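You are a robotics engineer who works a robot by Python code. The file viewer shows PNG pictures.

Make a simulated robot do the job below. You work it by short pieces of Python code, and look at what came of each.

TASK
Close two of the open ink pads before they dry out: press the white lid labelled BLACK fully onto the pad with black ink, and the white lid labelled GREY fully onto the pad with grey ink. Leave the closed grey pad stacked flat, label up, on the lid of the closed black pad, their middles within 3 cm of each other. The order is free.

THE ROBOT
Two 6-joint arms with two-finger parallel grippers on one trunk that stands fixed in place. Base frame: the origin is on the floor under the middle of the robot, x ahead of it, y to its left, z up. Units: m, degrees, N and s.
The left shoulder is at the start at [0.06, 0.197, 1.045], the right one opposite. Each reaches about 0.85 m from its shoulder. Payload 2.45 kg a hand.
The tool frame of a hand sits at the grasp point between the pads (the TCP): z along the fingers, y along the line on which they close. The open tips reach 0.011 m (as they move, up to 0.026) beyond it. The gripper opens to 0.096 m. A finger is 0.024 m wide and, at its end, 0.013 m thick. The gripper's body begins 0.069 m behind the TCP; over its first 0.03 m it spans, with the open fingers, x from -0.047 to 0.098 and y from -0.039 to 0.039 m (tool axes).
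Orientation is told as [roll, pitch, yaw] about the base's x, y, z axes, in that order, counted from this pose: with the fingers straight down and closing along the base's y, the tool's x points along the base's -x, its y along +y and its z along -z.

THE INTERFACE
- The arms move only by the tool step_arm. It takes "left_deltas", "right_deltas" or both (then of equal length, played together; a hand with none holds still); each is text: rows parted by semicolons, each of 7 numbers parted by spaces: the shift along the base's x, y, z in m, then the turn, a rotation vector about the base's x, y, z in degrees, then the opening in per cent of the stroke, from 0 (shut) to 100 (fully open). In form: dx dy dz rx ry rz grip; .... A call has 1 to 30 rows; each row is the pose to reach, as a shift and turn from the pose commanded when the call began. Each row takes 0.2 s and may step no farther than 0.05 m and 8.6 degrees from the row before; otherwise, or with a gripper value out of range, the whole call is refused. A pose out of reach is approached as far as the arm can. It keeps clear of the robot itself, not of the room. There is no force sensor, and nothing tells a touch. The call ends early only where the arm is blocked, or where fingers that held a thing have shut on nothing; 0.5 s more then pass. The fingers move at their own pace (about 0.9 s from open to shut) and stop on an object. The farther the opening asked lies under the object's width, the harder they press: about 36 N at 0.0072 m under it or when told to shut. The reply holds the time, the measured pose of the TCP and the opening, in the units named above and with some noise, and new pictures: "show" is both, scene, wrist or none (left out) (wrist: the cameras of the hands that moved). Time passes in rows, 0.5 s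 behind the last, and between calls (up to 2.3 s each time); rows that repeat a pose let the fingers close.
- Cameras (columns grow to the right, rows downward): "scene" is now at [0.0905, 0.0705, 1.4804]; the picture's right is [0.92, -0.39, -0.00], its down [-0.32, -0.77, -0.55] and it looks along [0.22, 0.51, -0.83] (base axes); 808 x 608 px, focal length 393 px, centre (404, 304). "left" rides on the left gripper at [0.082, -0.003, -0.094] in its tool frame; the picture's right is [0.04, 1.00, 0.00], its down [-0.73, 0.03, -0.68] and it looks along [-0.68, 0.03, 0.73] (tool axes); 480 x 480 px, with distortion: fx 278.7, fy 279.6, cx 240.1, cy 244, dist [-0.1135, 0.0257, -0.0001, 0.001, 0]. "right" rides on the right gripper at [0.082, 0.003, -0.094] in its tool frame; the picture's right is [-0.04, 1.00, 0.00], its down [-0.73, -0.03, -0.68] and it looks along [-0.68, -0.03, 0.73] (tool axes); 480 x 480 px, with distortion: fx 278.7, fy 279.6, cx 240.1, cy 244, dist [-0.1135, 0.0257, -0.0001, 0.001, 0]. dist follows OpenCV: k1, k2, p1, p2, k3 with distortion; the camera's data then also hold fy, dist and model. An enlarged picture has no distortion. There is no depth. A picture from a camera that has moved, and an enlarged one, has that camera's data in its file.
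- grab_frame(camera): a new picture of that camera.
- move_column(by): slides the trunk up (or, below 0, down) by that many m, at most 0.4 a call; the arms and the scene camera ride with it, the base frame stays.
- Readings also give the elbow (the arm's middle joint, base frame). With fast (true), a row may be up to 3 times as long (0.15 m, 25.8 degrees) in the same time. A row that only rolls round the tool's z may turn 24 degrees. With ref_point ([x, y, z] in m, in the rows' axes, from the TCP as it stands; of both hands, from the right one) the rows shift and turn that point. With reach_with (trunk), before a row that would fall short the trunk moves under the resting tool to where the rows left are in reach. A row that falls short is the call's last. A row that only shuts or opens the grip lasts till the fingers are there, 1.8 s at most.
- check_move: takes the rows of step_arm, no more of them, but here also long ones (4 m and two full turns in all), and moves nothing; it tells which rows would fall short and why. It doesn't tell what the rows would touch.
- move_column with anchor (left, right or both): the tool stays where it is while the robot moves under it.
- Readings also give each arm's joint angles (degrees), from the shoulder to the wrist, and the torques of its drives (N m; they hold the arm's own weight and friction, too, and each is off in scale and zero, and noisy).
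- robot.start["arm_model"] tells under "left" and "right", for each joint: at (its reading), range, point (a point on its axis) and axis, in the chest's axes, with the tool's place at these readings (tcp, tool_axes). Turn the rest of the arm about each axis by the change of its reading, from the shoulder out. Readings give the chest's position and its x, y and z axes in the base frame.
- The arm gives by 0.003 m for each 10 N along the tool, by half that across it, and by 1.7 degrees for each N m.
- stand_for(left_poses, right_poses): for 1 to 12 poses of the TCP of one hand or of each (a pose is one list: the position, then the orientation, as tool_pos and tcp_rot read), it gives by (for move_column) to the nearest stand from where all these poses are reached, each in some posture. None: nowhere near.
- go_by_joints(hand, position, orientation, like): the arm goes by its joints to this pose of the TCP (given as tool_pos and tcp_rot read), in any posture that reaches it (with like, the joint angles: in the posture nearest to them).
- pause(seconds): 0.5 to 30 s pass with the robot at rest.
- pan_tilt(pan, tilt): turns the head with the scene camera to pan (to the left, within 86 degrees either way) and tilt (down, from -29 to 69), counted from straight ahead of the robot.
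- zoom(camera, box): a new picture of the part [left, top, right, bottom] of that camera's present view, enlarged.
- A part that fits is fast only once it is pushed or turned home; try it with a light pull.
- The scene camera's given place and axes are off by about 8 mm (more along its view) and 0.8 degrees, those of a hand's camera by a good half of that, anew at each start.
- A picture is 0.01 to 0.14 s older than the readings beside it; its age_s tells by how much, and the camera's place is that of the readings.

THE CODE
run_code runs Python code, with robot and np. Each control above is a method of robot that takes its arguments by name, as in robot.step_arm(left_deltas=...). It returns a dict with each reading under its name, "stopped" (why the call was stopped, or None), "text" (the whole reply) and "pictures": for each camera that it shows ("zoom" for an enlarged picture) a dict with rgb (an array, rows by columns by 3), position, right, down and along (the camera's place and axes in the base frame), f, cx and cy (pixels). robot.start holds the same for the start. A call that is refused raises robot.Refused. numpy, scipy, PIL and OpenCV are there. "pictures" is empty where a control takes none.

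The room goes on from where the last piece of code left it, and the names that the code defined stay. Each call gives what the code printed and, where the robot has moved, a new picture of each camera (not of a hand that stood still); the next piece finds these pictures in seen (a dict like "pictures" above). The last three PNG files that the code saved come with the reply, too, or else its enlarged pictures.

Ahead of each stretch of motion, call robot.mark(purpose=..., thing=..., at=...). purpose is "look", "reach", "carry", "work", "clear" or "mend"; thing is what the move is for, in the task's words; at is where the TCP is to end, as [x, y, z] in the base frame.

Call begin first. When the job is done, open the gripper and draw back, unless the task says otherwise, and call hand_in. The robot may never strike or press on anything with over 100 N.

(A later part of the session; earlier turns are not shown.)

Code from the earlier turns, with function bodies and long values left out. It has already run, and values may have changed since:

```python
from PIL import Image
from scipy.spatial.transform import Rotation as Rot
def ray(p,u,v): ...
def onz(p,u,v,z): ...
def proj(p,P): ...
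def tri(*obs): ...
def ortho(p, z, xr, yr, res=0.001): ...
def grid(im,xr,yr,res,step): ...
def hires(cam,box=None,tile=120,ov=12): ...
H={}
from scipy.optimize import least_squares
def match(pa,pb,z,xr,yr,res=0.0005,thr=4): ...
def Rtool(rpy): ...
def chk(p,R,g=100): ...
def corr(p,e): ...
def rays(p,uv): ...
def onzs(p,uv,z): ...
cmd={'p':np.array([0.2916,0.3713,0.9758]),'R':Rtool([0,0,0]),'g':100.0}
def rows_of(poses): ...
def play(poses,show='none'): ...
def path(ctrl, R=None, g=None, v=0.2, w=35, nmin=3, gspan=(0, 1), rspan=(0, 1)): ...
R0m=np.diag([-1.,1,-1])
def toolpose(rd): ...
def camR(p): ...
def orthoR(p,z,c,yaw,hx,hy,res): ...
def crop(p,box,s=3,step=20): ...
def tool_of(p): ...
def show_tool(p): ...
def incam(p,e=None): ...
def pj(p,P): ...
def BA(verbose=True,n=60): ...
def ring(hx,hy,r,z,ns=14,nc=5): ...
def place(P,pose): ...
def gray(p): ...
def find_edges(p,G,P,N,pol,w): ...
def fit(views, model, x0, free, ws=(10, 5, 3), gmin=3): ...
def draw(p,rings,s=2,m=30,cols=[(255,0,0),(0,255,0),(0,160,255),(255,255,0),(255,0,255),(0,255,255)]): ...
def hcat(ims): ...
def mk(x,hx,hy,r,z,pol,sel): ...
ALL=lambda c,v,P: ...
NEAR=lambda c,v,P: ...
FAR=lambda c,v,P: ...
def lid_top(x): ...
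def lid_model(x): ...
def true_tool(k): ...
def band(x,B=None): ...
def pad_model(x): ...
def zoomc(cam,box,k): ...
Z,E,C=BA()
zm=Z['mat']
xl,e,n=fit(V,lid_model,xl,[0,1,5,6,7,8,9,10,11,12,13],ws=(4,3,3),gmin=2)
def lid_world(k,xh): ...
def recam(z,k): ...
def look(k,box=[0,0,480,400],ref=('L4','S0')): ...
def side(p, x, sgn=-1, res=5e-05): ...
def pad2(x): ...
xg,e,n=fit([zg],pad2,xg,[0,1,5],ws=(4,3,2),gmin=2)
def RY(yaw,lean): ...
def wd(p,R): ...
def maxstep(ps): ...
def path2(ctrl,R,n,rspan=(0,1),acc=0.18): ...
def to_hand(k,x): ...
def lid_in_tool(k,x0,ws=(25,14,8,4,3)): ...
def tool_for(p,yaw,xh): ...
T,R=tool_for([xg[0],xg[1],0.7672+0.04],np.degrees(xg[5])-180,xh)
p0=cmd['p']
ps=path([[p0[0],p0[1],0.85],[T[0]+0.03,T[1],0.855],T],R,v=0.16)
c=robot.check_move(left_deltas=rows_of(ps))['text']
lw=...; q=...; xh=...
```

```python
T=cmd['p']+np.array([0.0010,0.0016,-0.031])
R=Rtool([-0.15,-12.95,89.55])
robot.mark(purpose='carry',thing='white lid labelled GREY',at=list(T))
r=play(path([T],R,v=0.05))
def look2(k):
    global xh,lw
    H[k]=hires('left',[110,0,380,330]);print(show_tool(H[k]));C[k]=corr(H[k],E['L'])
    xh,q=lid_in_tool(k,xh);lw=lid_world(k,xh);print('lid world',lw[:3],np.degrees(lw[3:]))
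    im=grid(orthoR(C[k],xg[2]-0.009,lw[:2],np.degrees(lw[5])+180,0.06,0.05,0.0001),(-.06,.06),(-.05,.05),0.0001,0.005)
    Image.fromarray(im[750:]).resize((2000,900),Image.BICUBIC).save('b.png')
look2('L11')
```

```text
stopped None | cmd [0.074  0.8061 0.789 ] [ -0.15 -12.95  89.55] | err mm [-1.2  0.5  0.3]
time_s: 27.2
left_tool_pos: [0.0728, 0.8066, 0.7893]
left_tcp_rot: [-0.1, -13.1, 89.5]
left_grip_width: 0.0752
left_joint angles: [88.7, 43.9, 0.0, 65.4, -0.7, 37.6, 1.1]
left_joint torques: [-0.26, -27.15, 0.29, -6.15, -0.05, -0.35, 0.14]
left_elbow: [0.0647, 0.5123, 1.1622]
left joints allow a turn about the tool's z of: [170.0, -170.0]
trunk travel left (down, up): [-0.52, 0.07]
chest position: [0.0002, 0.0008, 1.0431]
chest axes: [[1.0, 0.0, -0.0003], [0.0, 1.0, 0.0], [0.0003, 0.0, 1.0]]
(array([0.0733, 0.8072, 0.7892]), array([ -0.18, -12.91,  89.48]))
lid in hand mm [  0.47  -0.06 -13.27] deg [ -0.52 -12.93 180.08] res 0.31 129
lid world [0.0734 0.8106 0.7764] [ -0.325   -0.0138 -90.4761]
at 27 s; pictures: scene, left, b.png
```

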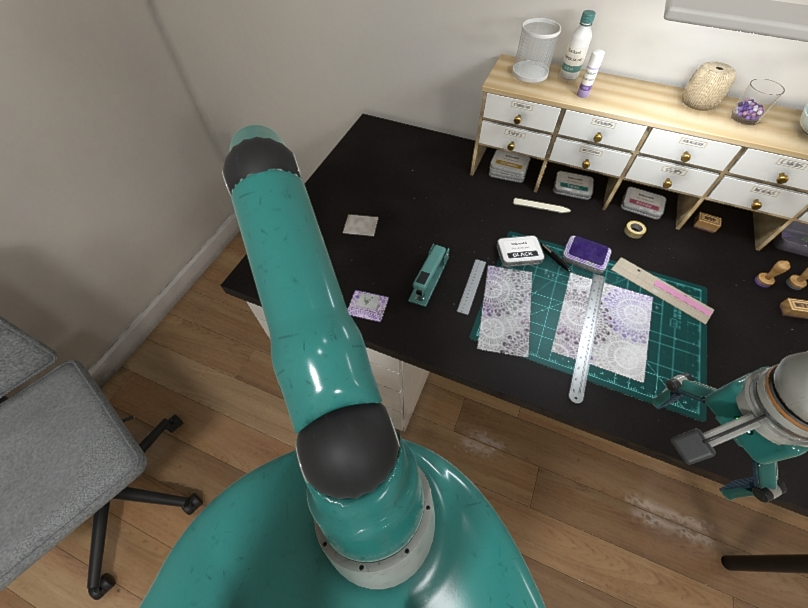

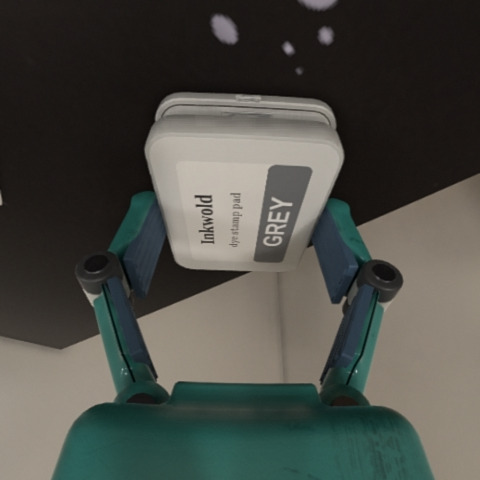

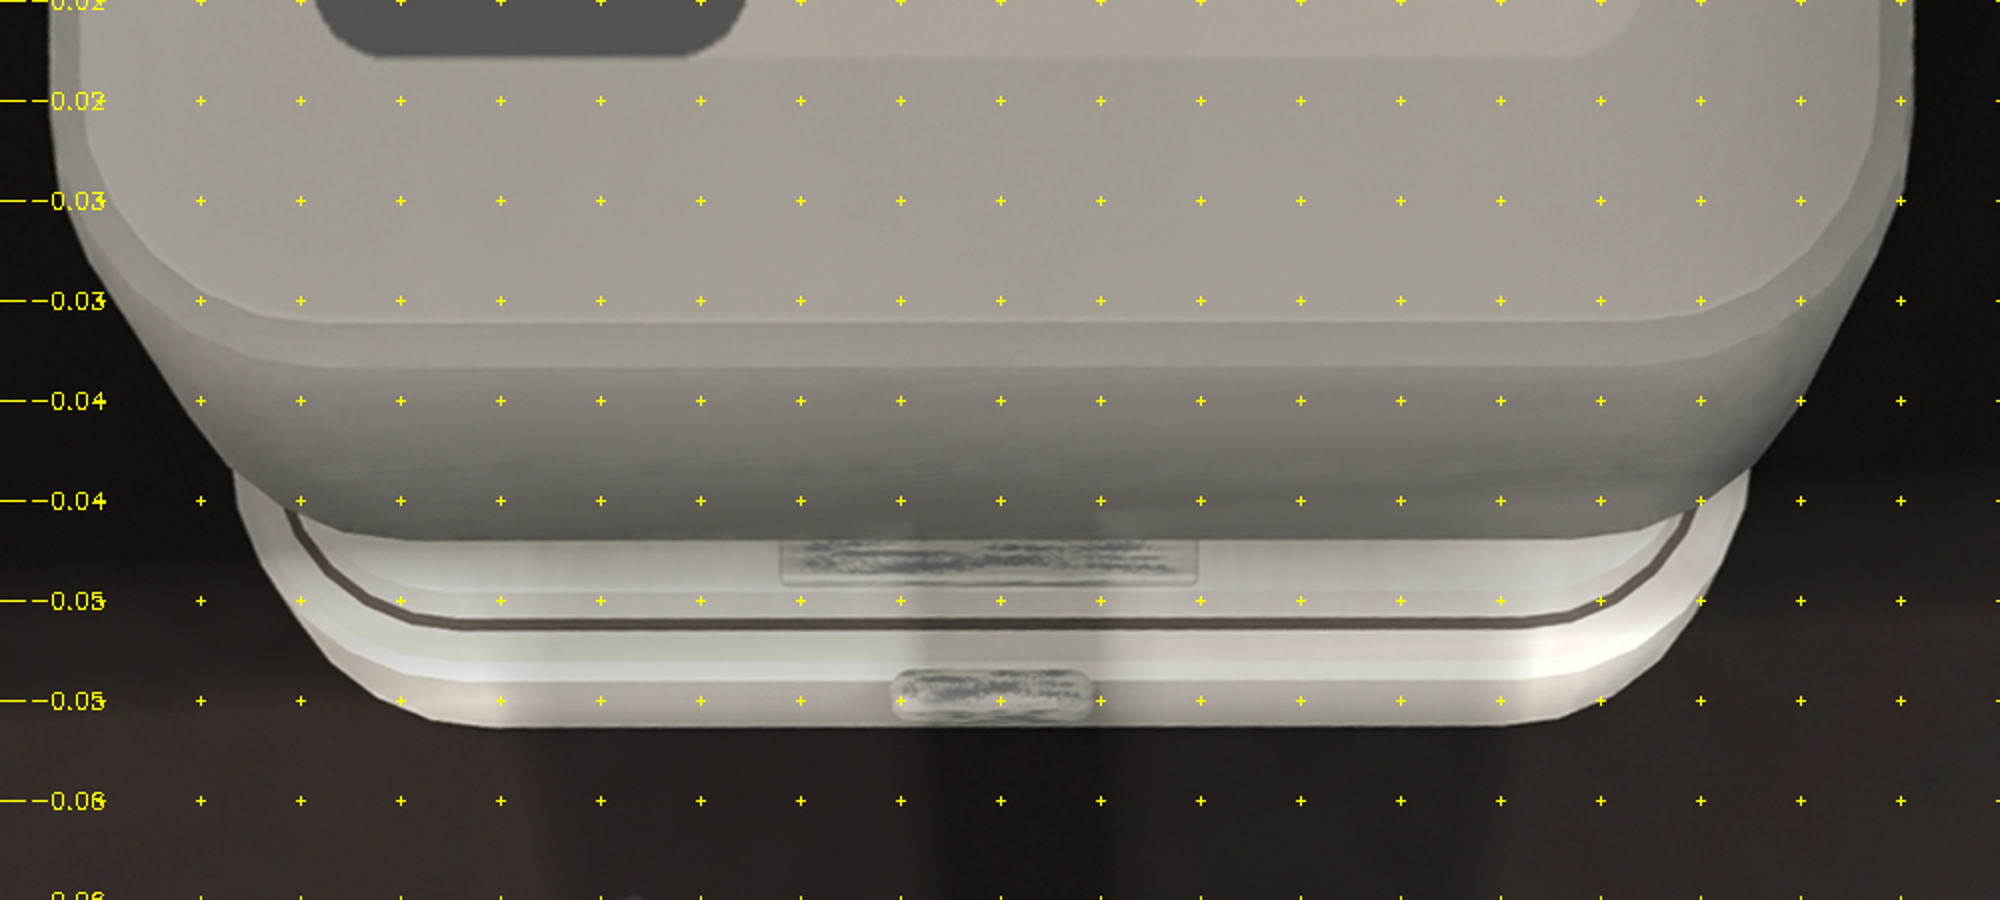

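```python
p0=cmd['p'];T=p0+np.array([-0.0003,-0.0009,-0.0092])
robot.mark(purpose='carry',thing='white lid labelled GREY',at=list(T))
r=play(path([[T[0],T[1],p0[2]-0.002],T],v=0.02))
look2('L12')
```

```text
stopped None | cmd [0.0737 0.8052 0.7798] [ -0.15 -12.95  89.55] | err mm [-1.6  0.3  0.5]
time_s: 28.3
left_tool_pos: [0.0721, 0.8055, 0.7803]
left_tcp_rot: [0.0, -13.1, 89.5]
left_grip_width: 0.0752
left_joint angles: [88.8, 44.6, 0.0, 65.5, -0.6, 36.7, 1.0]
left_joint torques: [-0.45, -25.51, 0.26, -5.27, 0.01, -0.55, -0.02]
left_elbow: [0.0657, 0.5144, 1.1548]
left joints allow a turn about the tool's z of: [170.0, -170.0]
trunk travel left (down, up): [-0.52, 0.07]
chest position: [0.0001, 0.0007, 1.0432]
chest axes: [[1.0, 0.0, -0.0003], [0.0, 1.0, 0.0001], [0.0003, -0.0001, 1.0]]
(array([0.0731, 0.8054, 0.781 ]), array([ -0.12, -12.96,  89.5 ]))
lid in hand mm [  0.48  -0.06 -13.29] deg [ -0.51 -12.92 180.06] res 0.32 131
lid world [0.0732 0.8089 0.7681] [ -0.3719   0.0371 -90.4663]
at 28 s; pictures: scene, left, b.png
```

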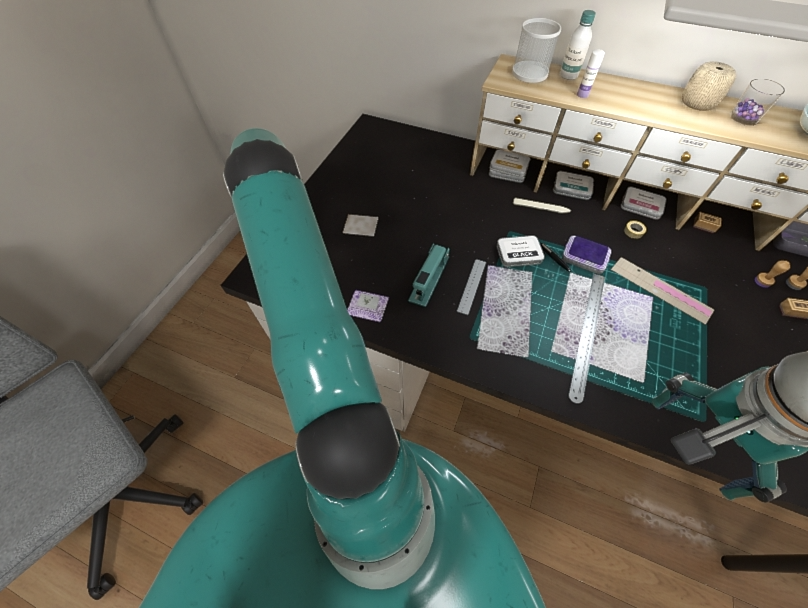

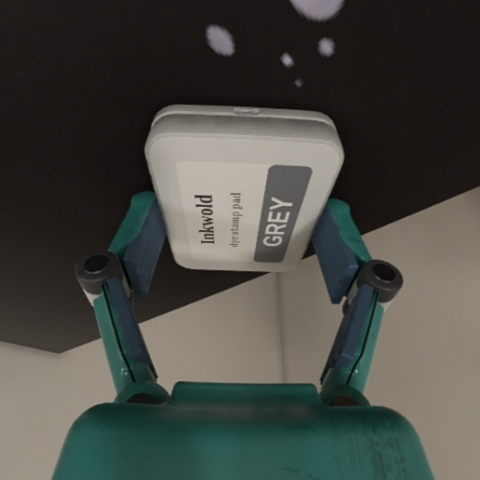

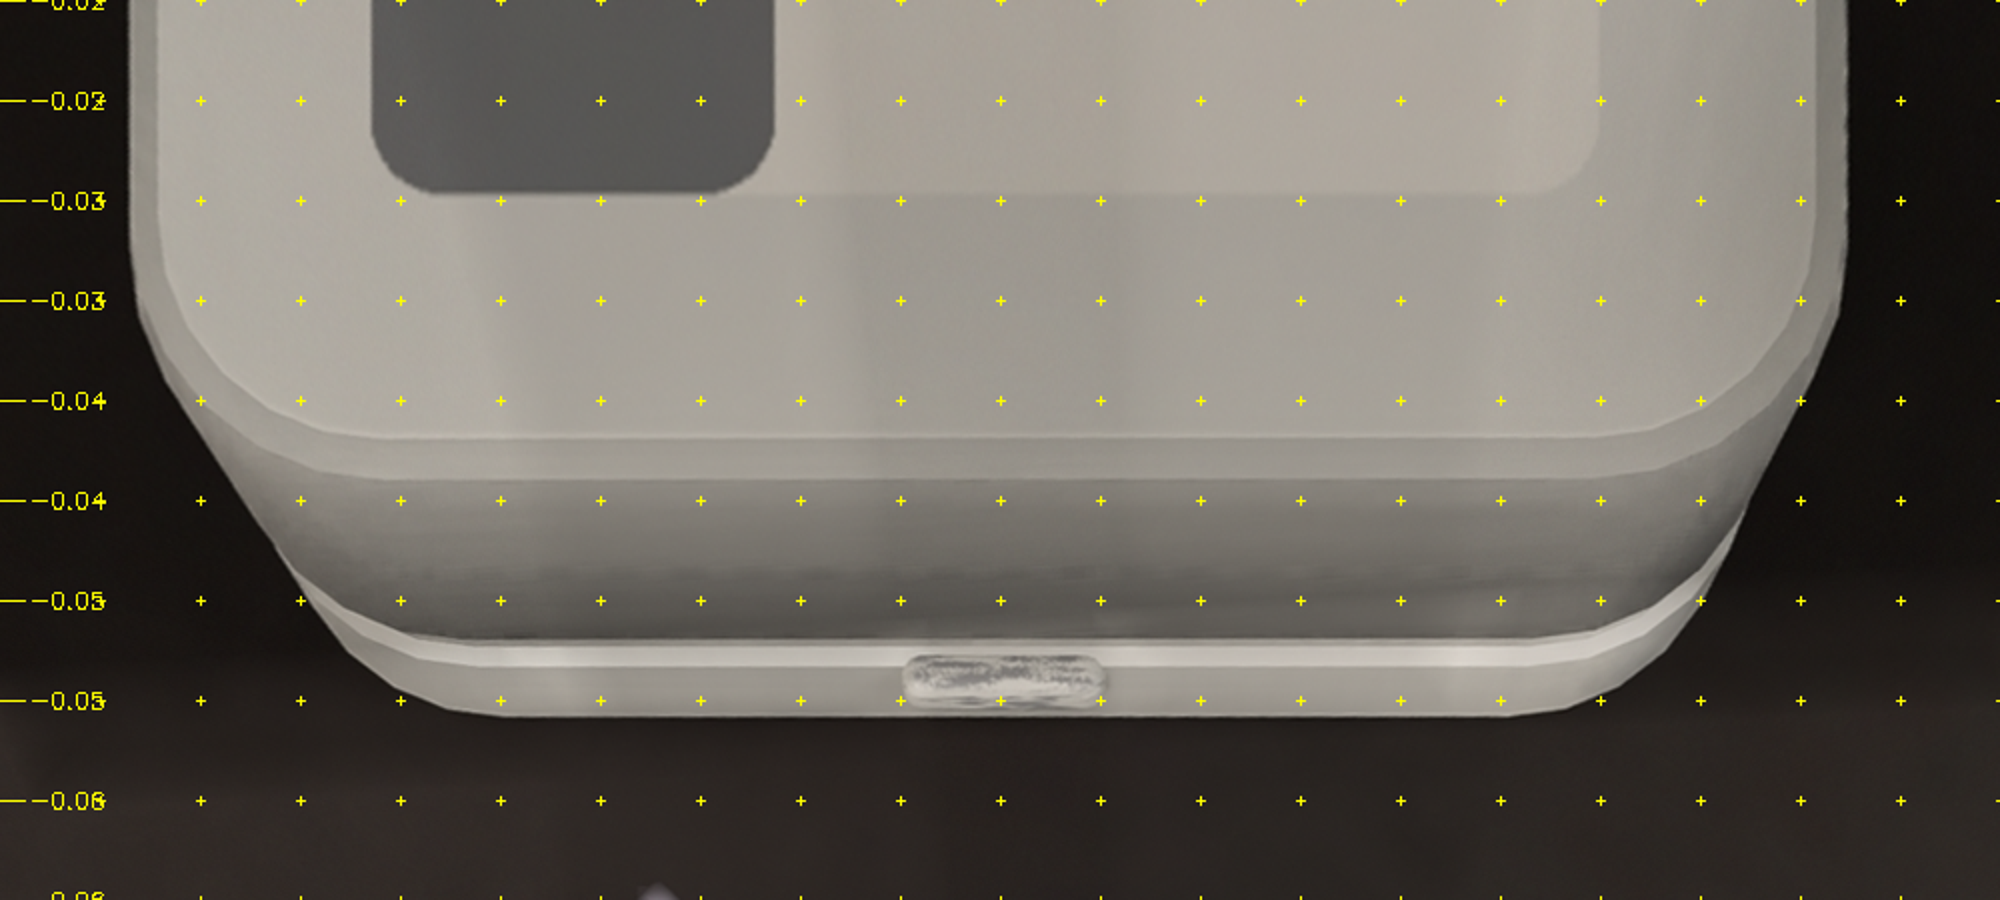

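```python
T=cmd['p']+np.array([0.0,0.0006,-0.009])
robot.mark(purpose='work',thing='white lid labelled GREY',at=list(T))
r=play(path([T],v=0.016))
look2('L13')
```

```text
stopped None | cmd [0.0737 0.8058 0.7708] [ -0.15 -12.95  89.55] | err mm [-1.8 -0.6 10.3]
time_s: 29.4
left_tool_pos: [0.0719, 0.8052, 0.7811]
left_tcp_rot: [0.0, -13.1, 89.5]
left_grip_width: 0.0752
left_joint angles: [88.8, 45.1, 0.0, 65.1, -0.7, 36.8, 1.1]
left_joint torques: [-0.82, -16.4, 0.2, -2.46, -0.2, -0.43, 0.11]
left_elbow: [0.0658, 0.5186, 1.1539]
left joints allow a turn about the tool's z of: [170.0, -170.0]
trunk travel left (down, up): [-0.52, 0.07]
chest position: [0.0007, -0.0025, 1.0435]
chest axes: [[1.0, 0.0, -0.0002], [0.0, 1.0, 0.0015], [0.0002, -0.0015, 1.0]]
(array([0.0728, 0.8063, 0.781 ]), array([ -0.15, -13.02,  89.55]))
lid in hand mm [  0.48  -0.06 -13.26] deg [ -0.51 -12.99 180.06] res 0.45 133
lid world [0.073  0.8097 0.7682] [ -0.3466   0.0366 -90.4225]
at 29 s; pictures: scene, b.png
```

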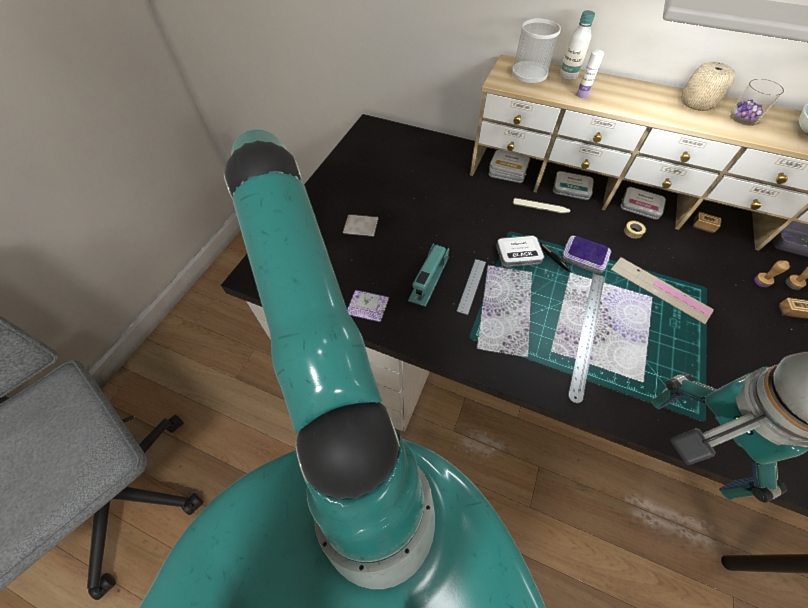

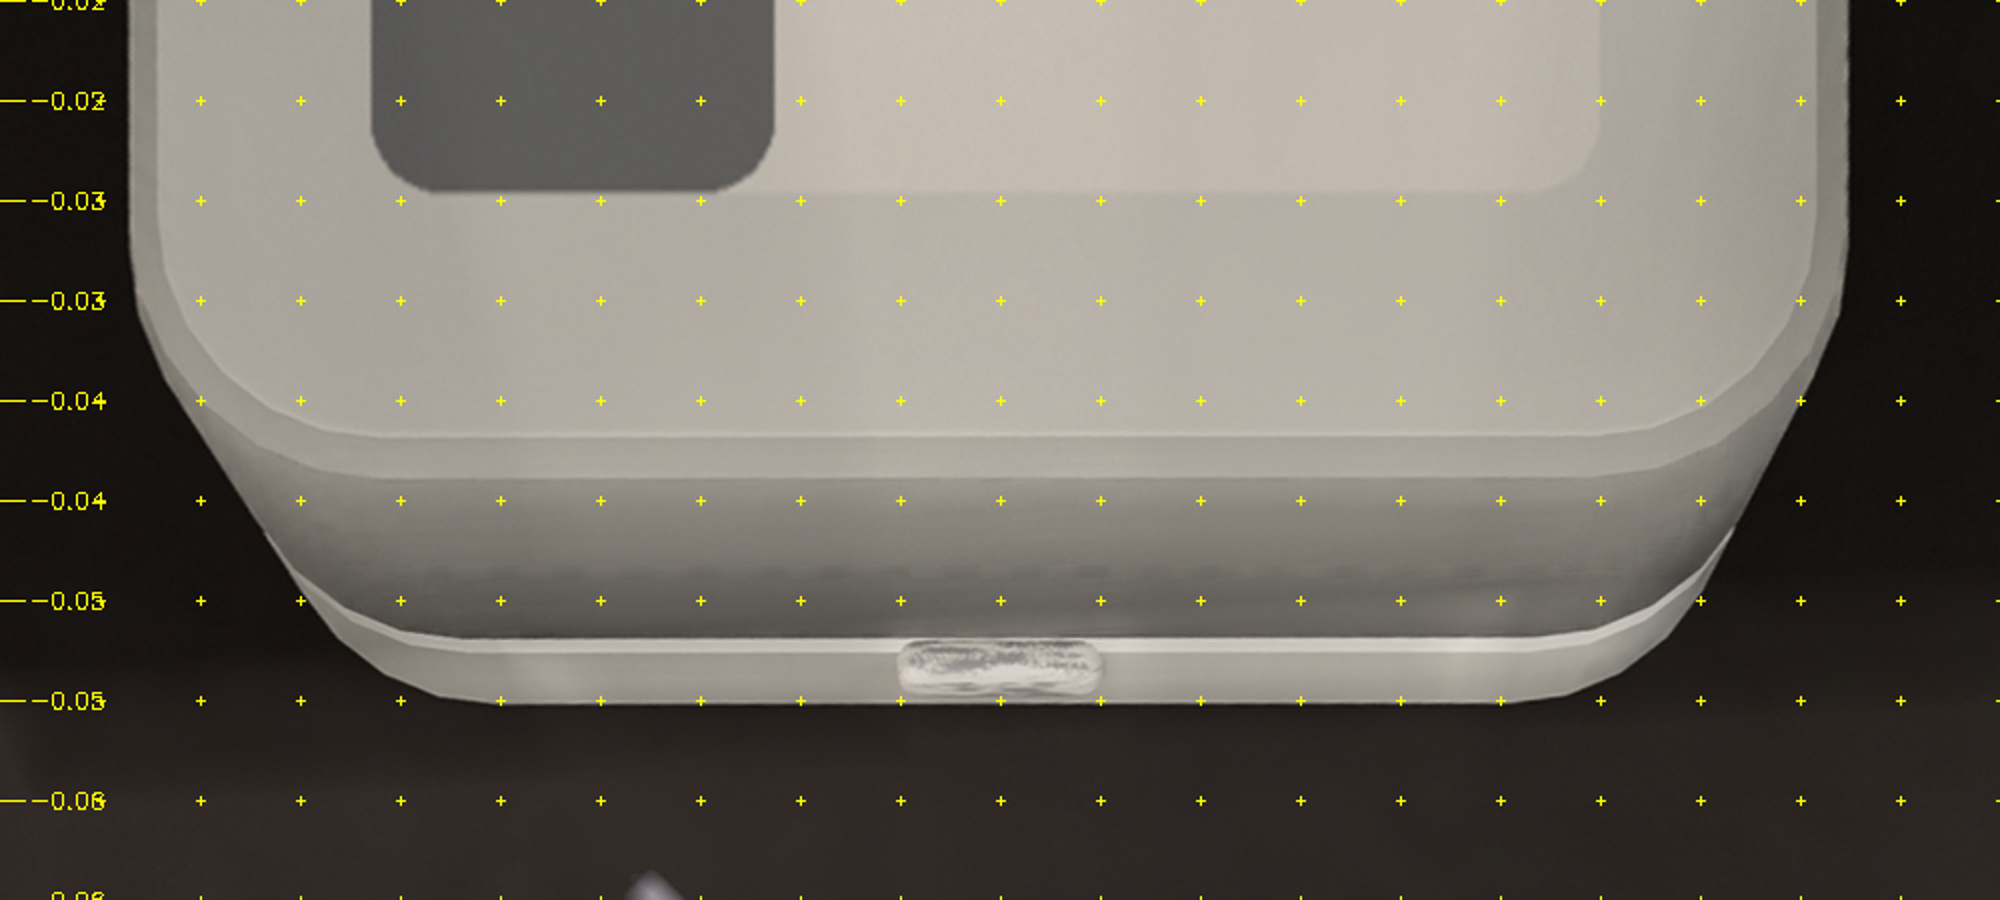

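```python
T=np.array([cmd['p'][0],cmd['p'][1],0.789])
robot.mark(purpose='work',thing='white lid labelled GREY',at=list(T))
r=play(path([T],v=0.035))
look2('L14')
H['S3']=hires('scene',[440,160,700,400],tile=102)
def scene_pnp(k):
    c=corr(H[k],E['S']);u,v=match(c,C['S0'],zm,(0.35,0.9),(0.1,0.65),thr=2);Pw=onzs(C['S0'],v,zm)
    s=least_squares(lambda e:(pj(corr(c,e),Pw)-u).ravel(),np.zeros(6),x_scale=0.001,loss='cauchy');C[k]=corr(c,s.x)
scene_pnp('S3')
xb=xl.copy();xb[:6]=[0.5628,0.5435,0.7701,0,0,np.radians(-16.2)]
xb,e,n=fit([C['S3']],lambda x:[band(x)],xb,[0,1,5],ws=(8,4,3));print('black closed',xb[:3],np.degrees(xb[5]),e,n)
```

```text
stopped None | cmd [0.0737 0.8058 0.789 ] [ -0.15 -12.95  89.55] | err mm [-1.5 -0.1  1.8]
time_s: 30.8
left_tool_pos: [0.0722, 0.8057, 0.7908]
left_tcp_rot: [-0.1, -13.0, 89.5]
left_grip_width: 0.0752
left_joint angles: [88.8, 43.5, 0.0, 65.9, -0.5, 37.5, 0.9]
left_joint torques: [-0.17, -27.74, 0.24, -6.6, -0.03, -0.39, 0.02]
left_elbow: [0.0656, 0.5123, 1.1617]
left joints allow a turn about the tool's z of: [170.0, -170.0]
trunk travel left (down, up): [-0.52, 0.07]
chest position: [0.001, 0.0008, 1.0435]
chest axes: [[1.0, 0.0, -0.0003], [0.0, 1.0, -0.0001], [0.0003, 0.0001, 1.0]]
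(array([0.0735, 0.8056, 0.7896]), array([ -0.16, -12.99,  89.48]))
lid in hand mm [  0.48  -0.06 -13.25] deg [ -0.54 -13.07 180.08] res 0.42 128
lid world [0.0736 0.809  0.7768] [ -0.3628  -0.0773 -90.4777]
black closed [0.5629 0.5444 0.7701] -16.083829251891544 0.1342351982743739 64
at 31 s; pictures: scene, left, b.png
```

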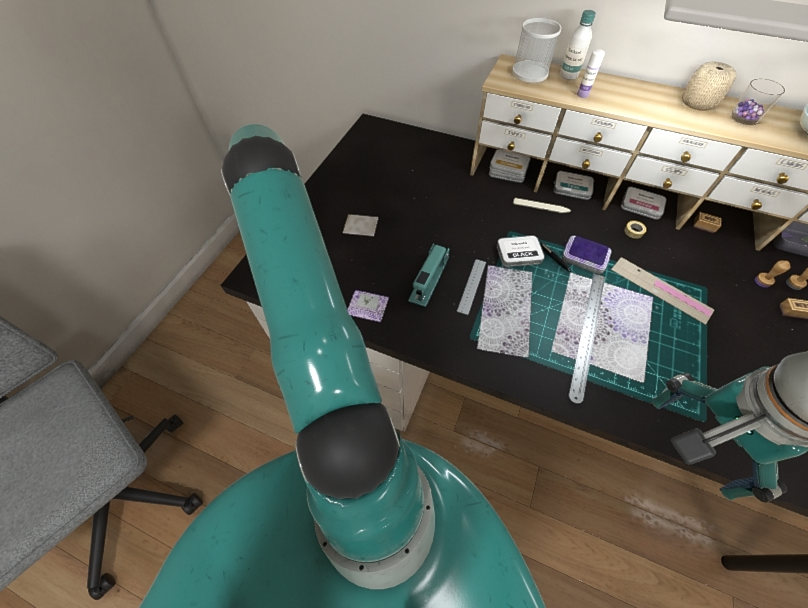

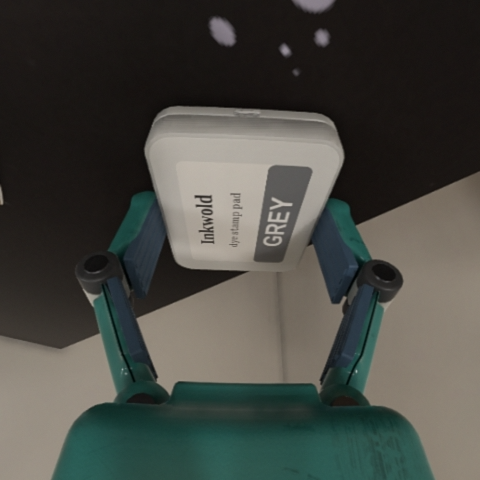

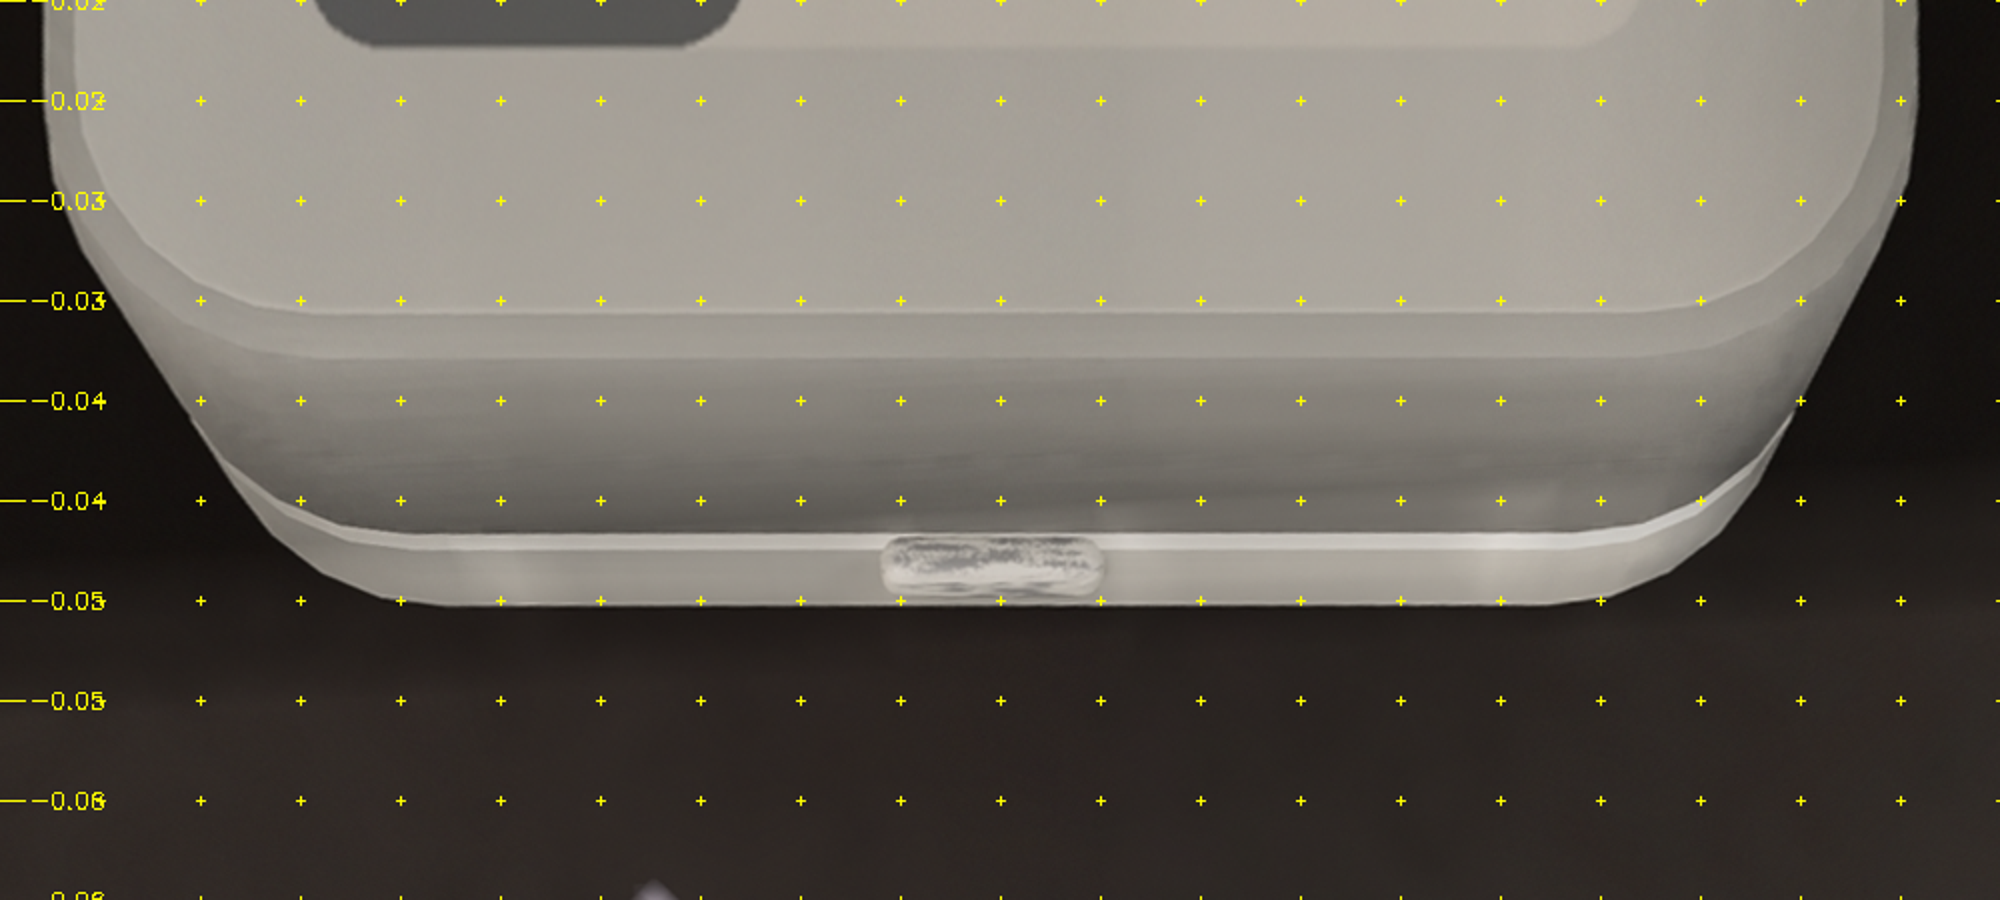

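```python
R=Rtool([-0.15,-13.05,-16.1])
T=np.array([0.5629,0.5444,0.7881])-R.apply(xh[:3])+[0,0,-0.001]
p0=cmd['p'];T1=T+[0,0,0.006]
ps=path2([[p0[0],p0[1],0.89],[0.25,0.75,0.89],[T[0],T[1]+0.02,0.93],[T[0],T[1],0.88],T1],R,21,rspan=(0.03,0.95),acc=0.25)
ps+=[(T+[0,0,0.003],R,cmd['g']),(T+[0,0,0.001],R,cmd['g']),(T,R,cmd['g'])]
print(np.array([[*p,wd(p,R_)] for p,R_,g in ps]),maxstep(ps))
c=robot.check_move(left_deltas=rows_of(ps))['text'];print(len(ps),c)
zmin=min(p[2] for p,_,_ in ps if 0.28<p[0]<0.49);print(zmin)
if 'every row' in c and zmin>0.865:
    robot.mark(purpose='carry',thing='closed grey pad',at=list(T))
    r=play(ps)
    look('L15');xh,q=lid_in_tool('L15',xh);lw=lid_world('L15',xh);print('lid world',lw[:3],np.degrees(lw[3:]))
    Image.fromarray(H['L15']['rgb'][300:1250,450:1450]).save('a.png')
    Image.fromarray(robot.zoom(camera='scene',box=[480,220,560,280])['pictures']['zoom']['rgb']).save('b.png')
```

```text
[[0.0738 0.8058 0.7929 0.561 ]
 [0.0755 0.8052 0.8043 0.5599]
 [0.0833 0.8024 0.8217 0.5568]
 [0.1017 0.7954 0.8401 0.5509]
 [0.1304 0.7835 0.8558 0.5427]
 [0.1659 0.768  0.8681 0.5339]
 [0.202  0.7513 0.8767 0.5267]
 [0.2382 0.7339 0.8832 0.5217]
 [0.2743 0.7159 0.8881 0.5188]
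 [0.3103 0.6974 0.8917 0.5184]
 [0.3462 0.6784 0.8942 0.5204]
 [0.3818 0.6589 0.8954 0.5247]
 [0.4173 0.6389 0.8952 0.5314]
 [0.4523 0.6184 0.8931 0.5403]
 [0.4868 0.5974 0.8884 0.5511]
 [0.52   0.576  0.8787 0.563 ]
 [0.5449 0.5585 0.8623 0.5728]
 [0.5568 0.5488 0.8403 0.5782]
 [0.5594 0.5459 0.8214 0.5788]
 [0.5596 0.5455 0.8098 0.579 ]
 [0.5596 0.5454 0.8059 0.5791]
 [0.5596 0.5454 0.8029 0.5792]
 [0.5596 0.5454 0.8009 0.5793]
 [0.5596 0.5454 0.7999 0.5794]] (np.float64(0.04066536999802424), np.float64(7.285730641264492))
24 every row is in reach
0.8883552319048146
stopped None | cmd [0.5596 0.5454 0.7999] [ -0.15 -13.05 -16.1 ] | err mm [-1.7 -1.6  2.2]
time_s: 35.7
left_tool_pos: [0.5579, 0.5438, 0.8021]
left_tcp_rot: [-0.2, -13.2, -16.1]
left_grip_width: 0.0752
left_joint angles: [37.8, 53.6, 0.0, 57.6, -6.1, 49.0, -52.9]
left_joint torques: [-7.1, -24.06, 0.29, -5.5, 0.16, -0.17, 0.13]
left_elbow: [0.2893, 0.4232, 1.1452]
left joints allow a turn about the tool's z of: [120.0, -220.0]
trunk travel left (down, up): [-0.52, 0.07]
chest position: [0.0012, 0.0006, 1.0436]
chest axes: [[1.0, 0.0, -0.0004], [0.0, 1.0, 0.0001], [0.0004, -0.0001, 1.0]]
by camera (array([0.5584, 0.5464, 0.8021]), array([ -0.12, -13.09, -15.96]))
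pnp 1657 [-1.35 -0.36  0.74] [-0.05 -0.06  0.01] tool [0.5585 0.5448 0.8015]
lid in hand mm [  0.51  -0.05 -13.35] deg [ -0.46 -13.02 180.02] res 0.33 138
lid world [0.5619 0.5438 0.7886] [ -0.314    0.1181 163.9715]
at 36 s; pictures: scene, left, a.png, b.png
```

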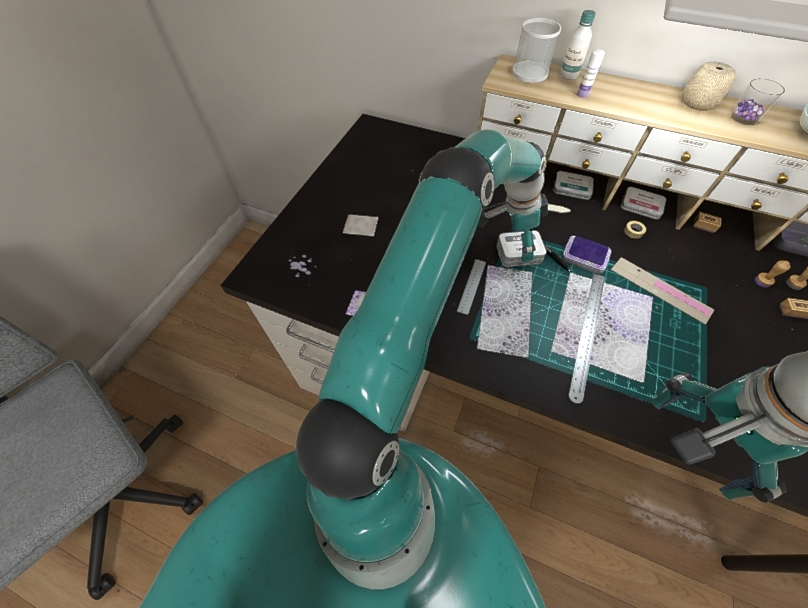

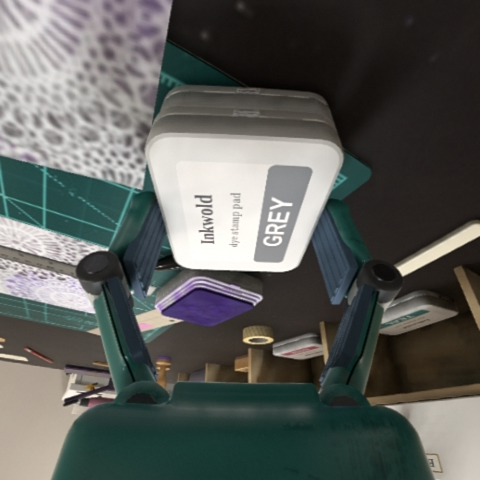

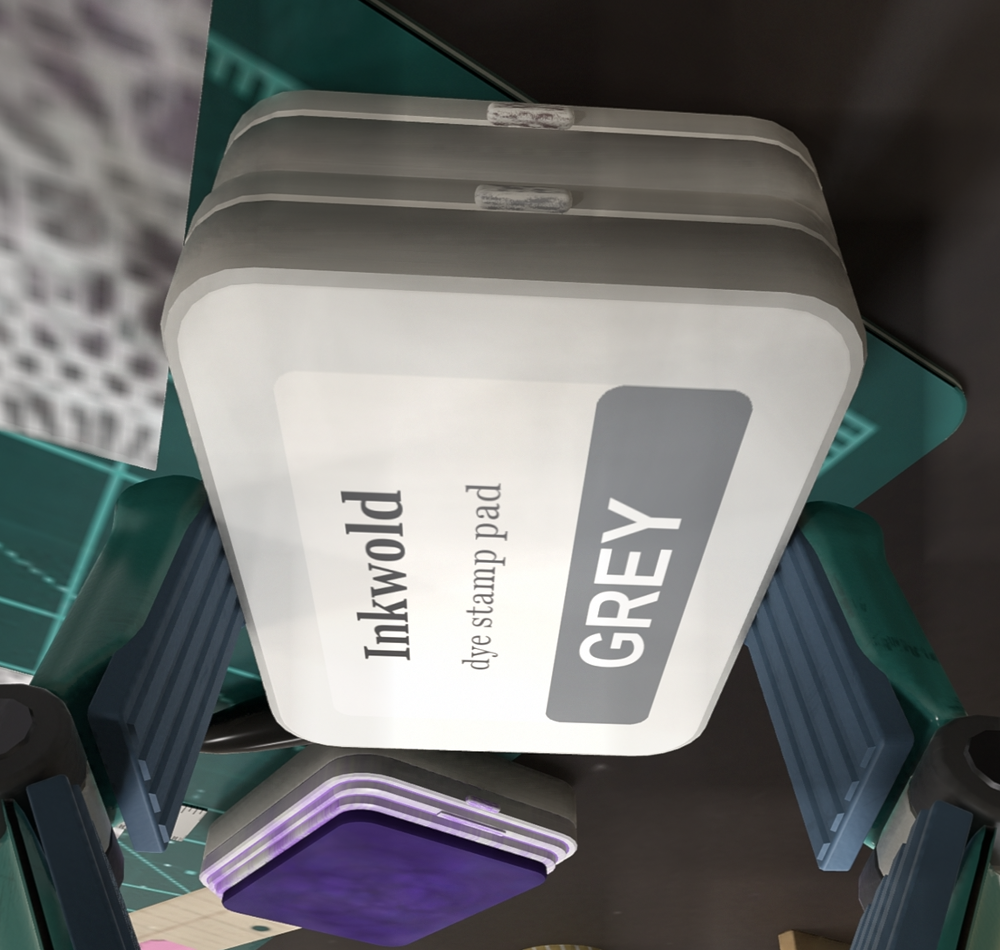

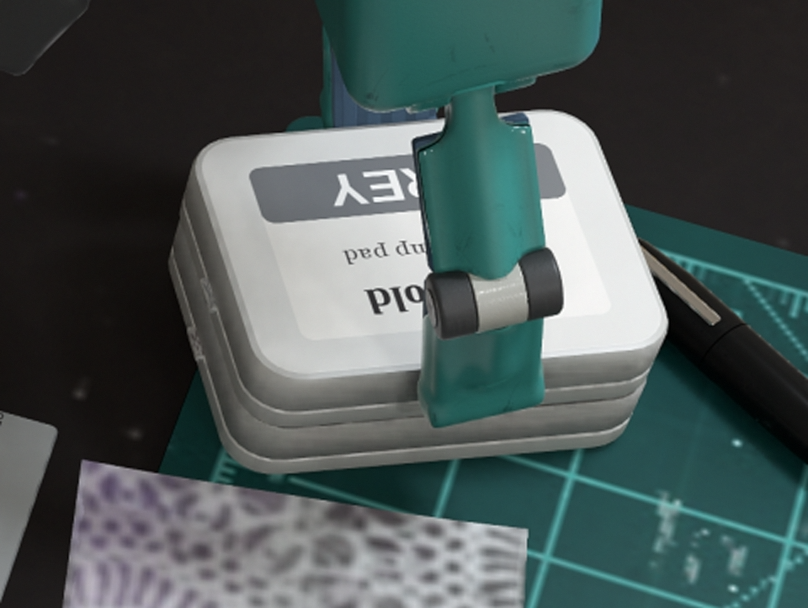

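```python
p0=cmd['p'];T=np.array([0.51,0.54,0.93])
robot.mark(purpose='clear',thing='closed grey pad',at=list(T))
ps=[(p0,cmd['R'],100)]+[(p,R_,100) for p,R_,g in path([[p0[0]-0.005,p0[1],0.88],T],v=0.16)]
r=play(ps)
H['S4']=hires('scene',[440,160,700,400],tile=102);scene_pnp('S4')
x=xl.copy();x[:6]=lw;x,e,n=fit([C['S4']],lambda x:[band(x)],x,[0,1,5],ws=(6,4,3));print('grey top',x[:3],np.degrees(x[5]),e,n,'offset mm',np.linalg.norm(x[:2]-xb[:2])*1000)
x[5]-=np.pi;x[3:5]=0
Image.fromarray(robot.zoom(camera='scene',box=[470,205,620,318])['pictures']['zoom']['rgb']).save('b.png')
Image.fromarray(side(C['S4'],x)).save('a.png')
```

```text
stopped None | cmd [0.51 0.54 0.93] [ -0.15 -13.05 -16.1 ] | err mm [-2.4  0.2 -0.6]
time_s: 38.2
left_tool_pos: [0.5076, 0.5402, 0.9294]
left_tcp_rot: [-0.2, -13.2, -16.1]
left_grip_width: 0.0962
left_joint angles: [36.9, 33.7, 0.0, 71.5, -6.1, 55.1, -52.5]
left_joint torques: [-5.62, -23.23, 0.26, -6.58, 0.2, -0.16, 0.04]
left_elbow: [0.2321, 0.4087, 1.2431]
left joints allow a turn about the tool's z of: [120.0, -220.0]
trunk travel left (down, up): [-0.52, 0.07]
chest position: [0.0014, 0.0007, 1.0435]
chest axes: [[1.0, 0.0, -0.0006], [0.0, 1.0, -0.0001], [0.0006, 0.0001, 1.0]]
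grey top [0.5622 0.5438 0.7886] 164.0081916651119 0.20713510717297284 64 offset mm 0.9573169471675126
at 38 s; pictures: scene, left, b.png, a.png
```

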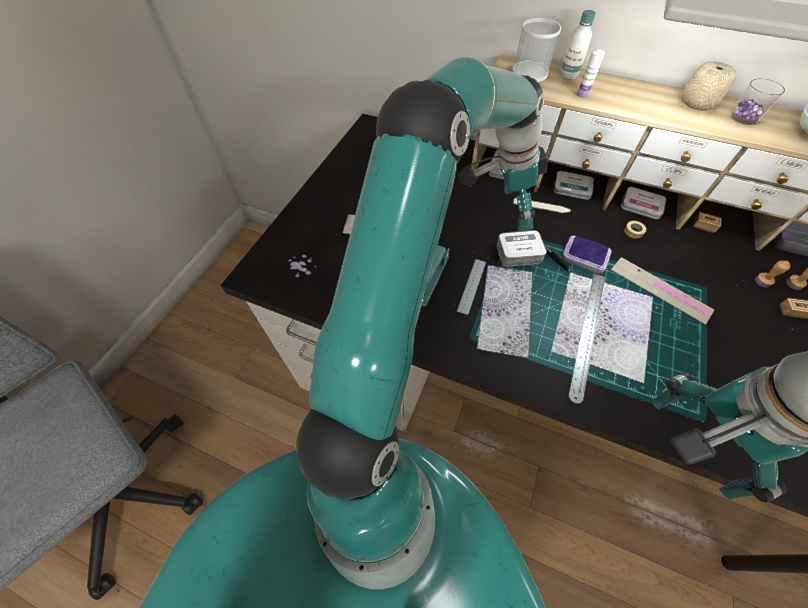

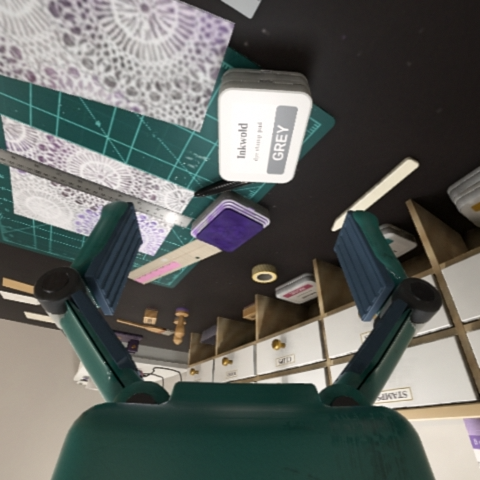

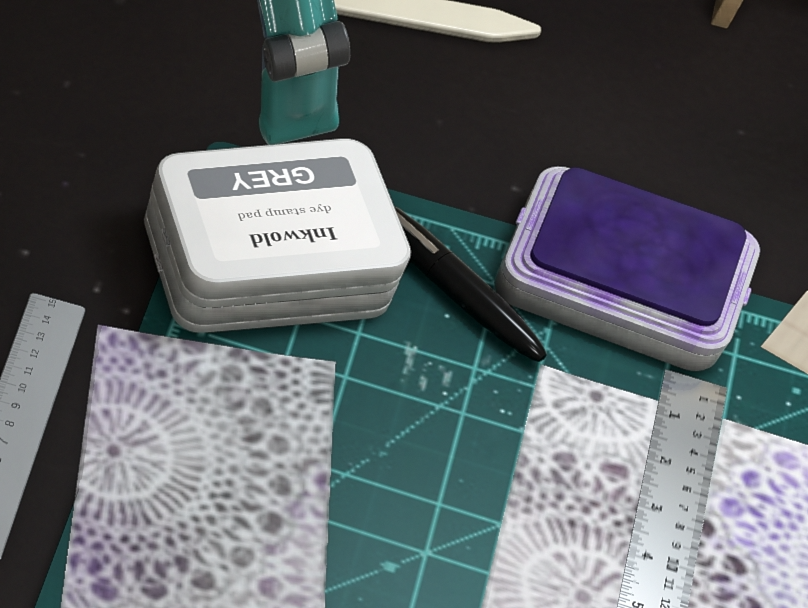

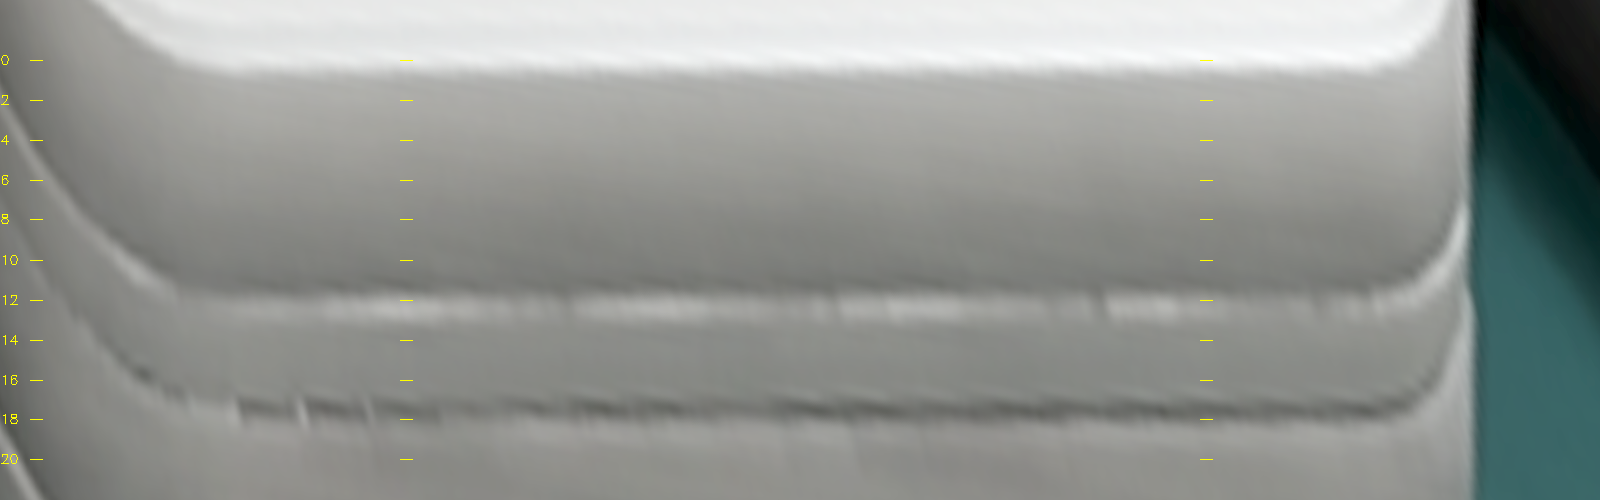

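Request:
hand_in()

```text
Handed in.
```

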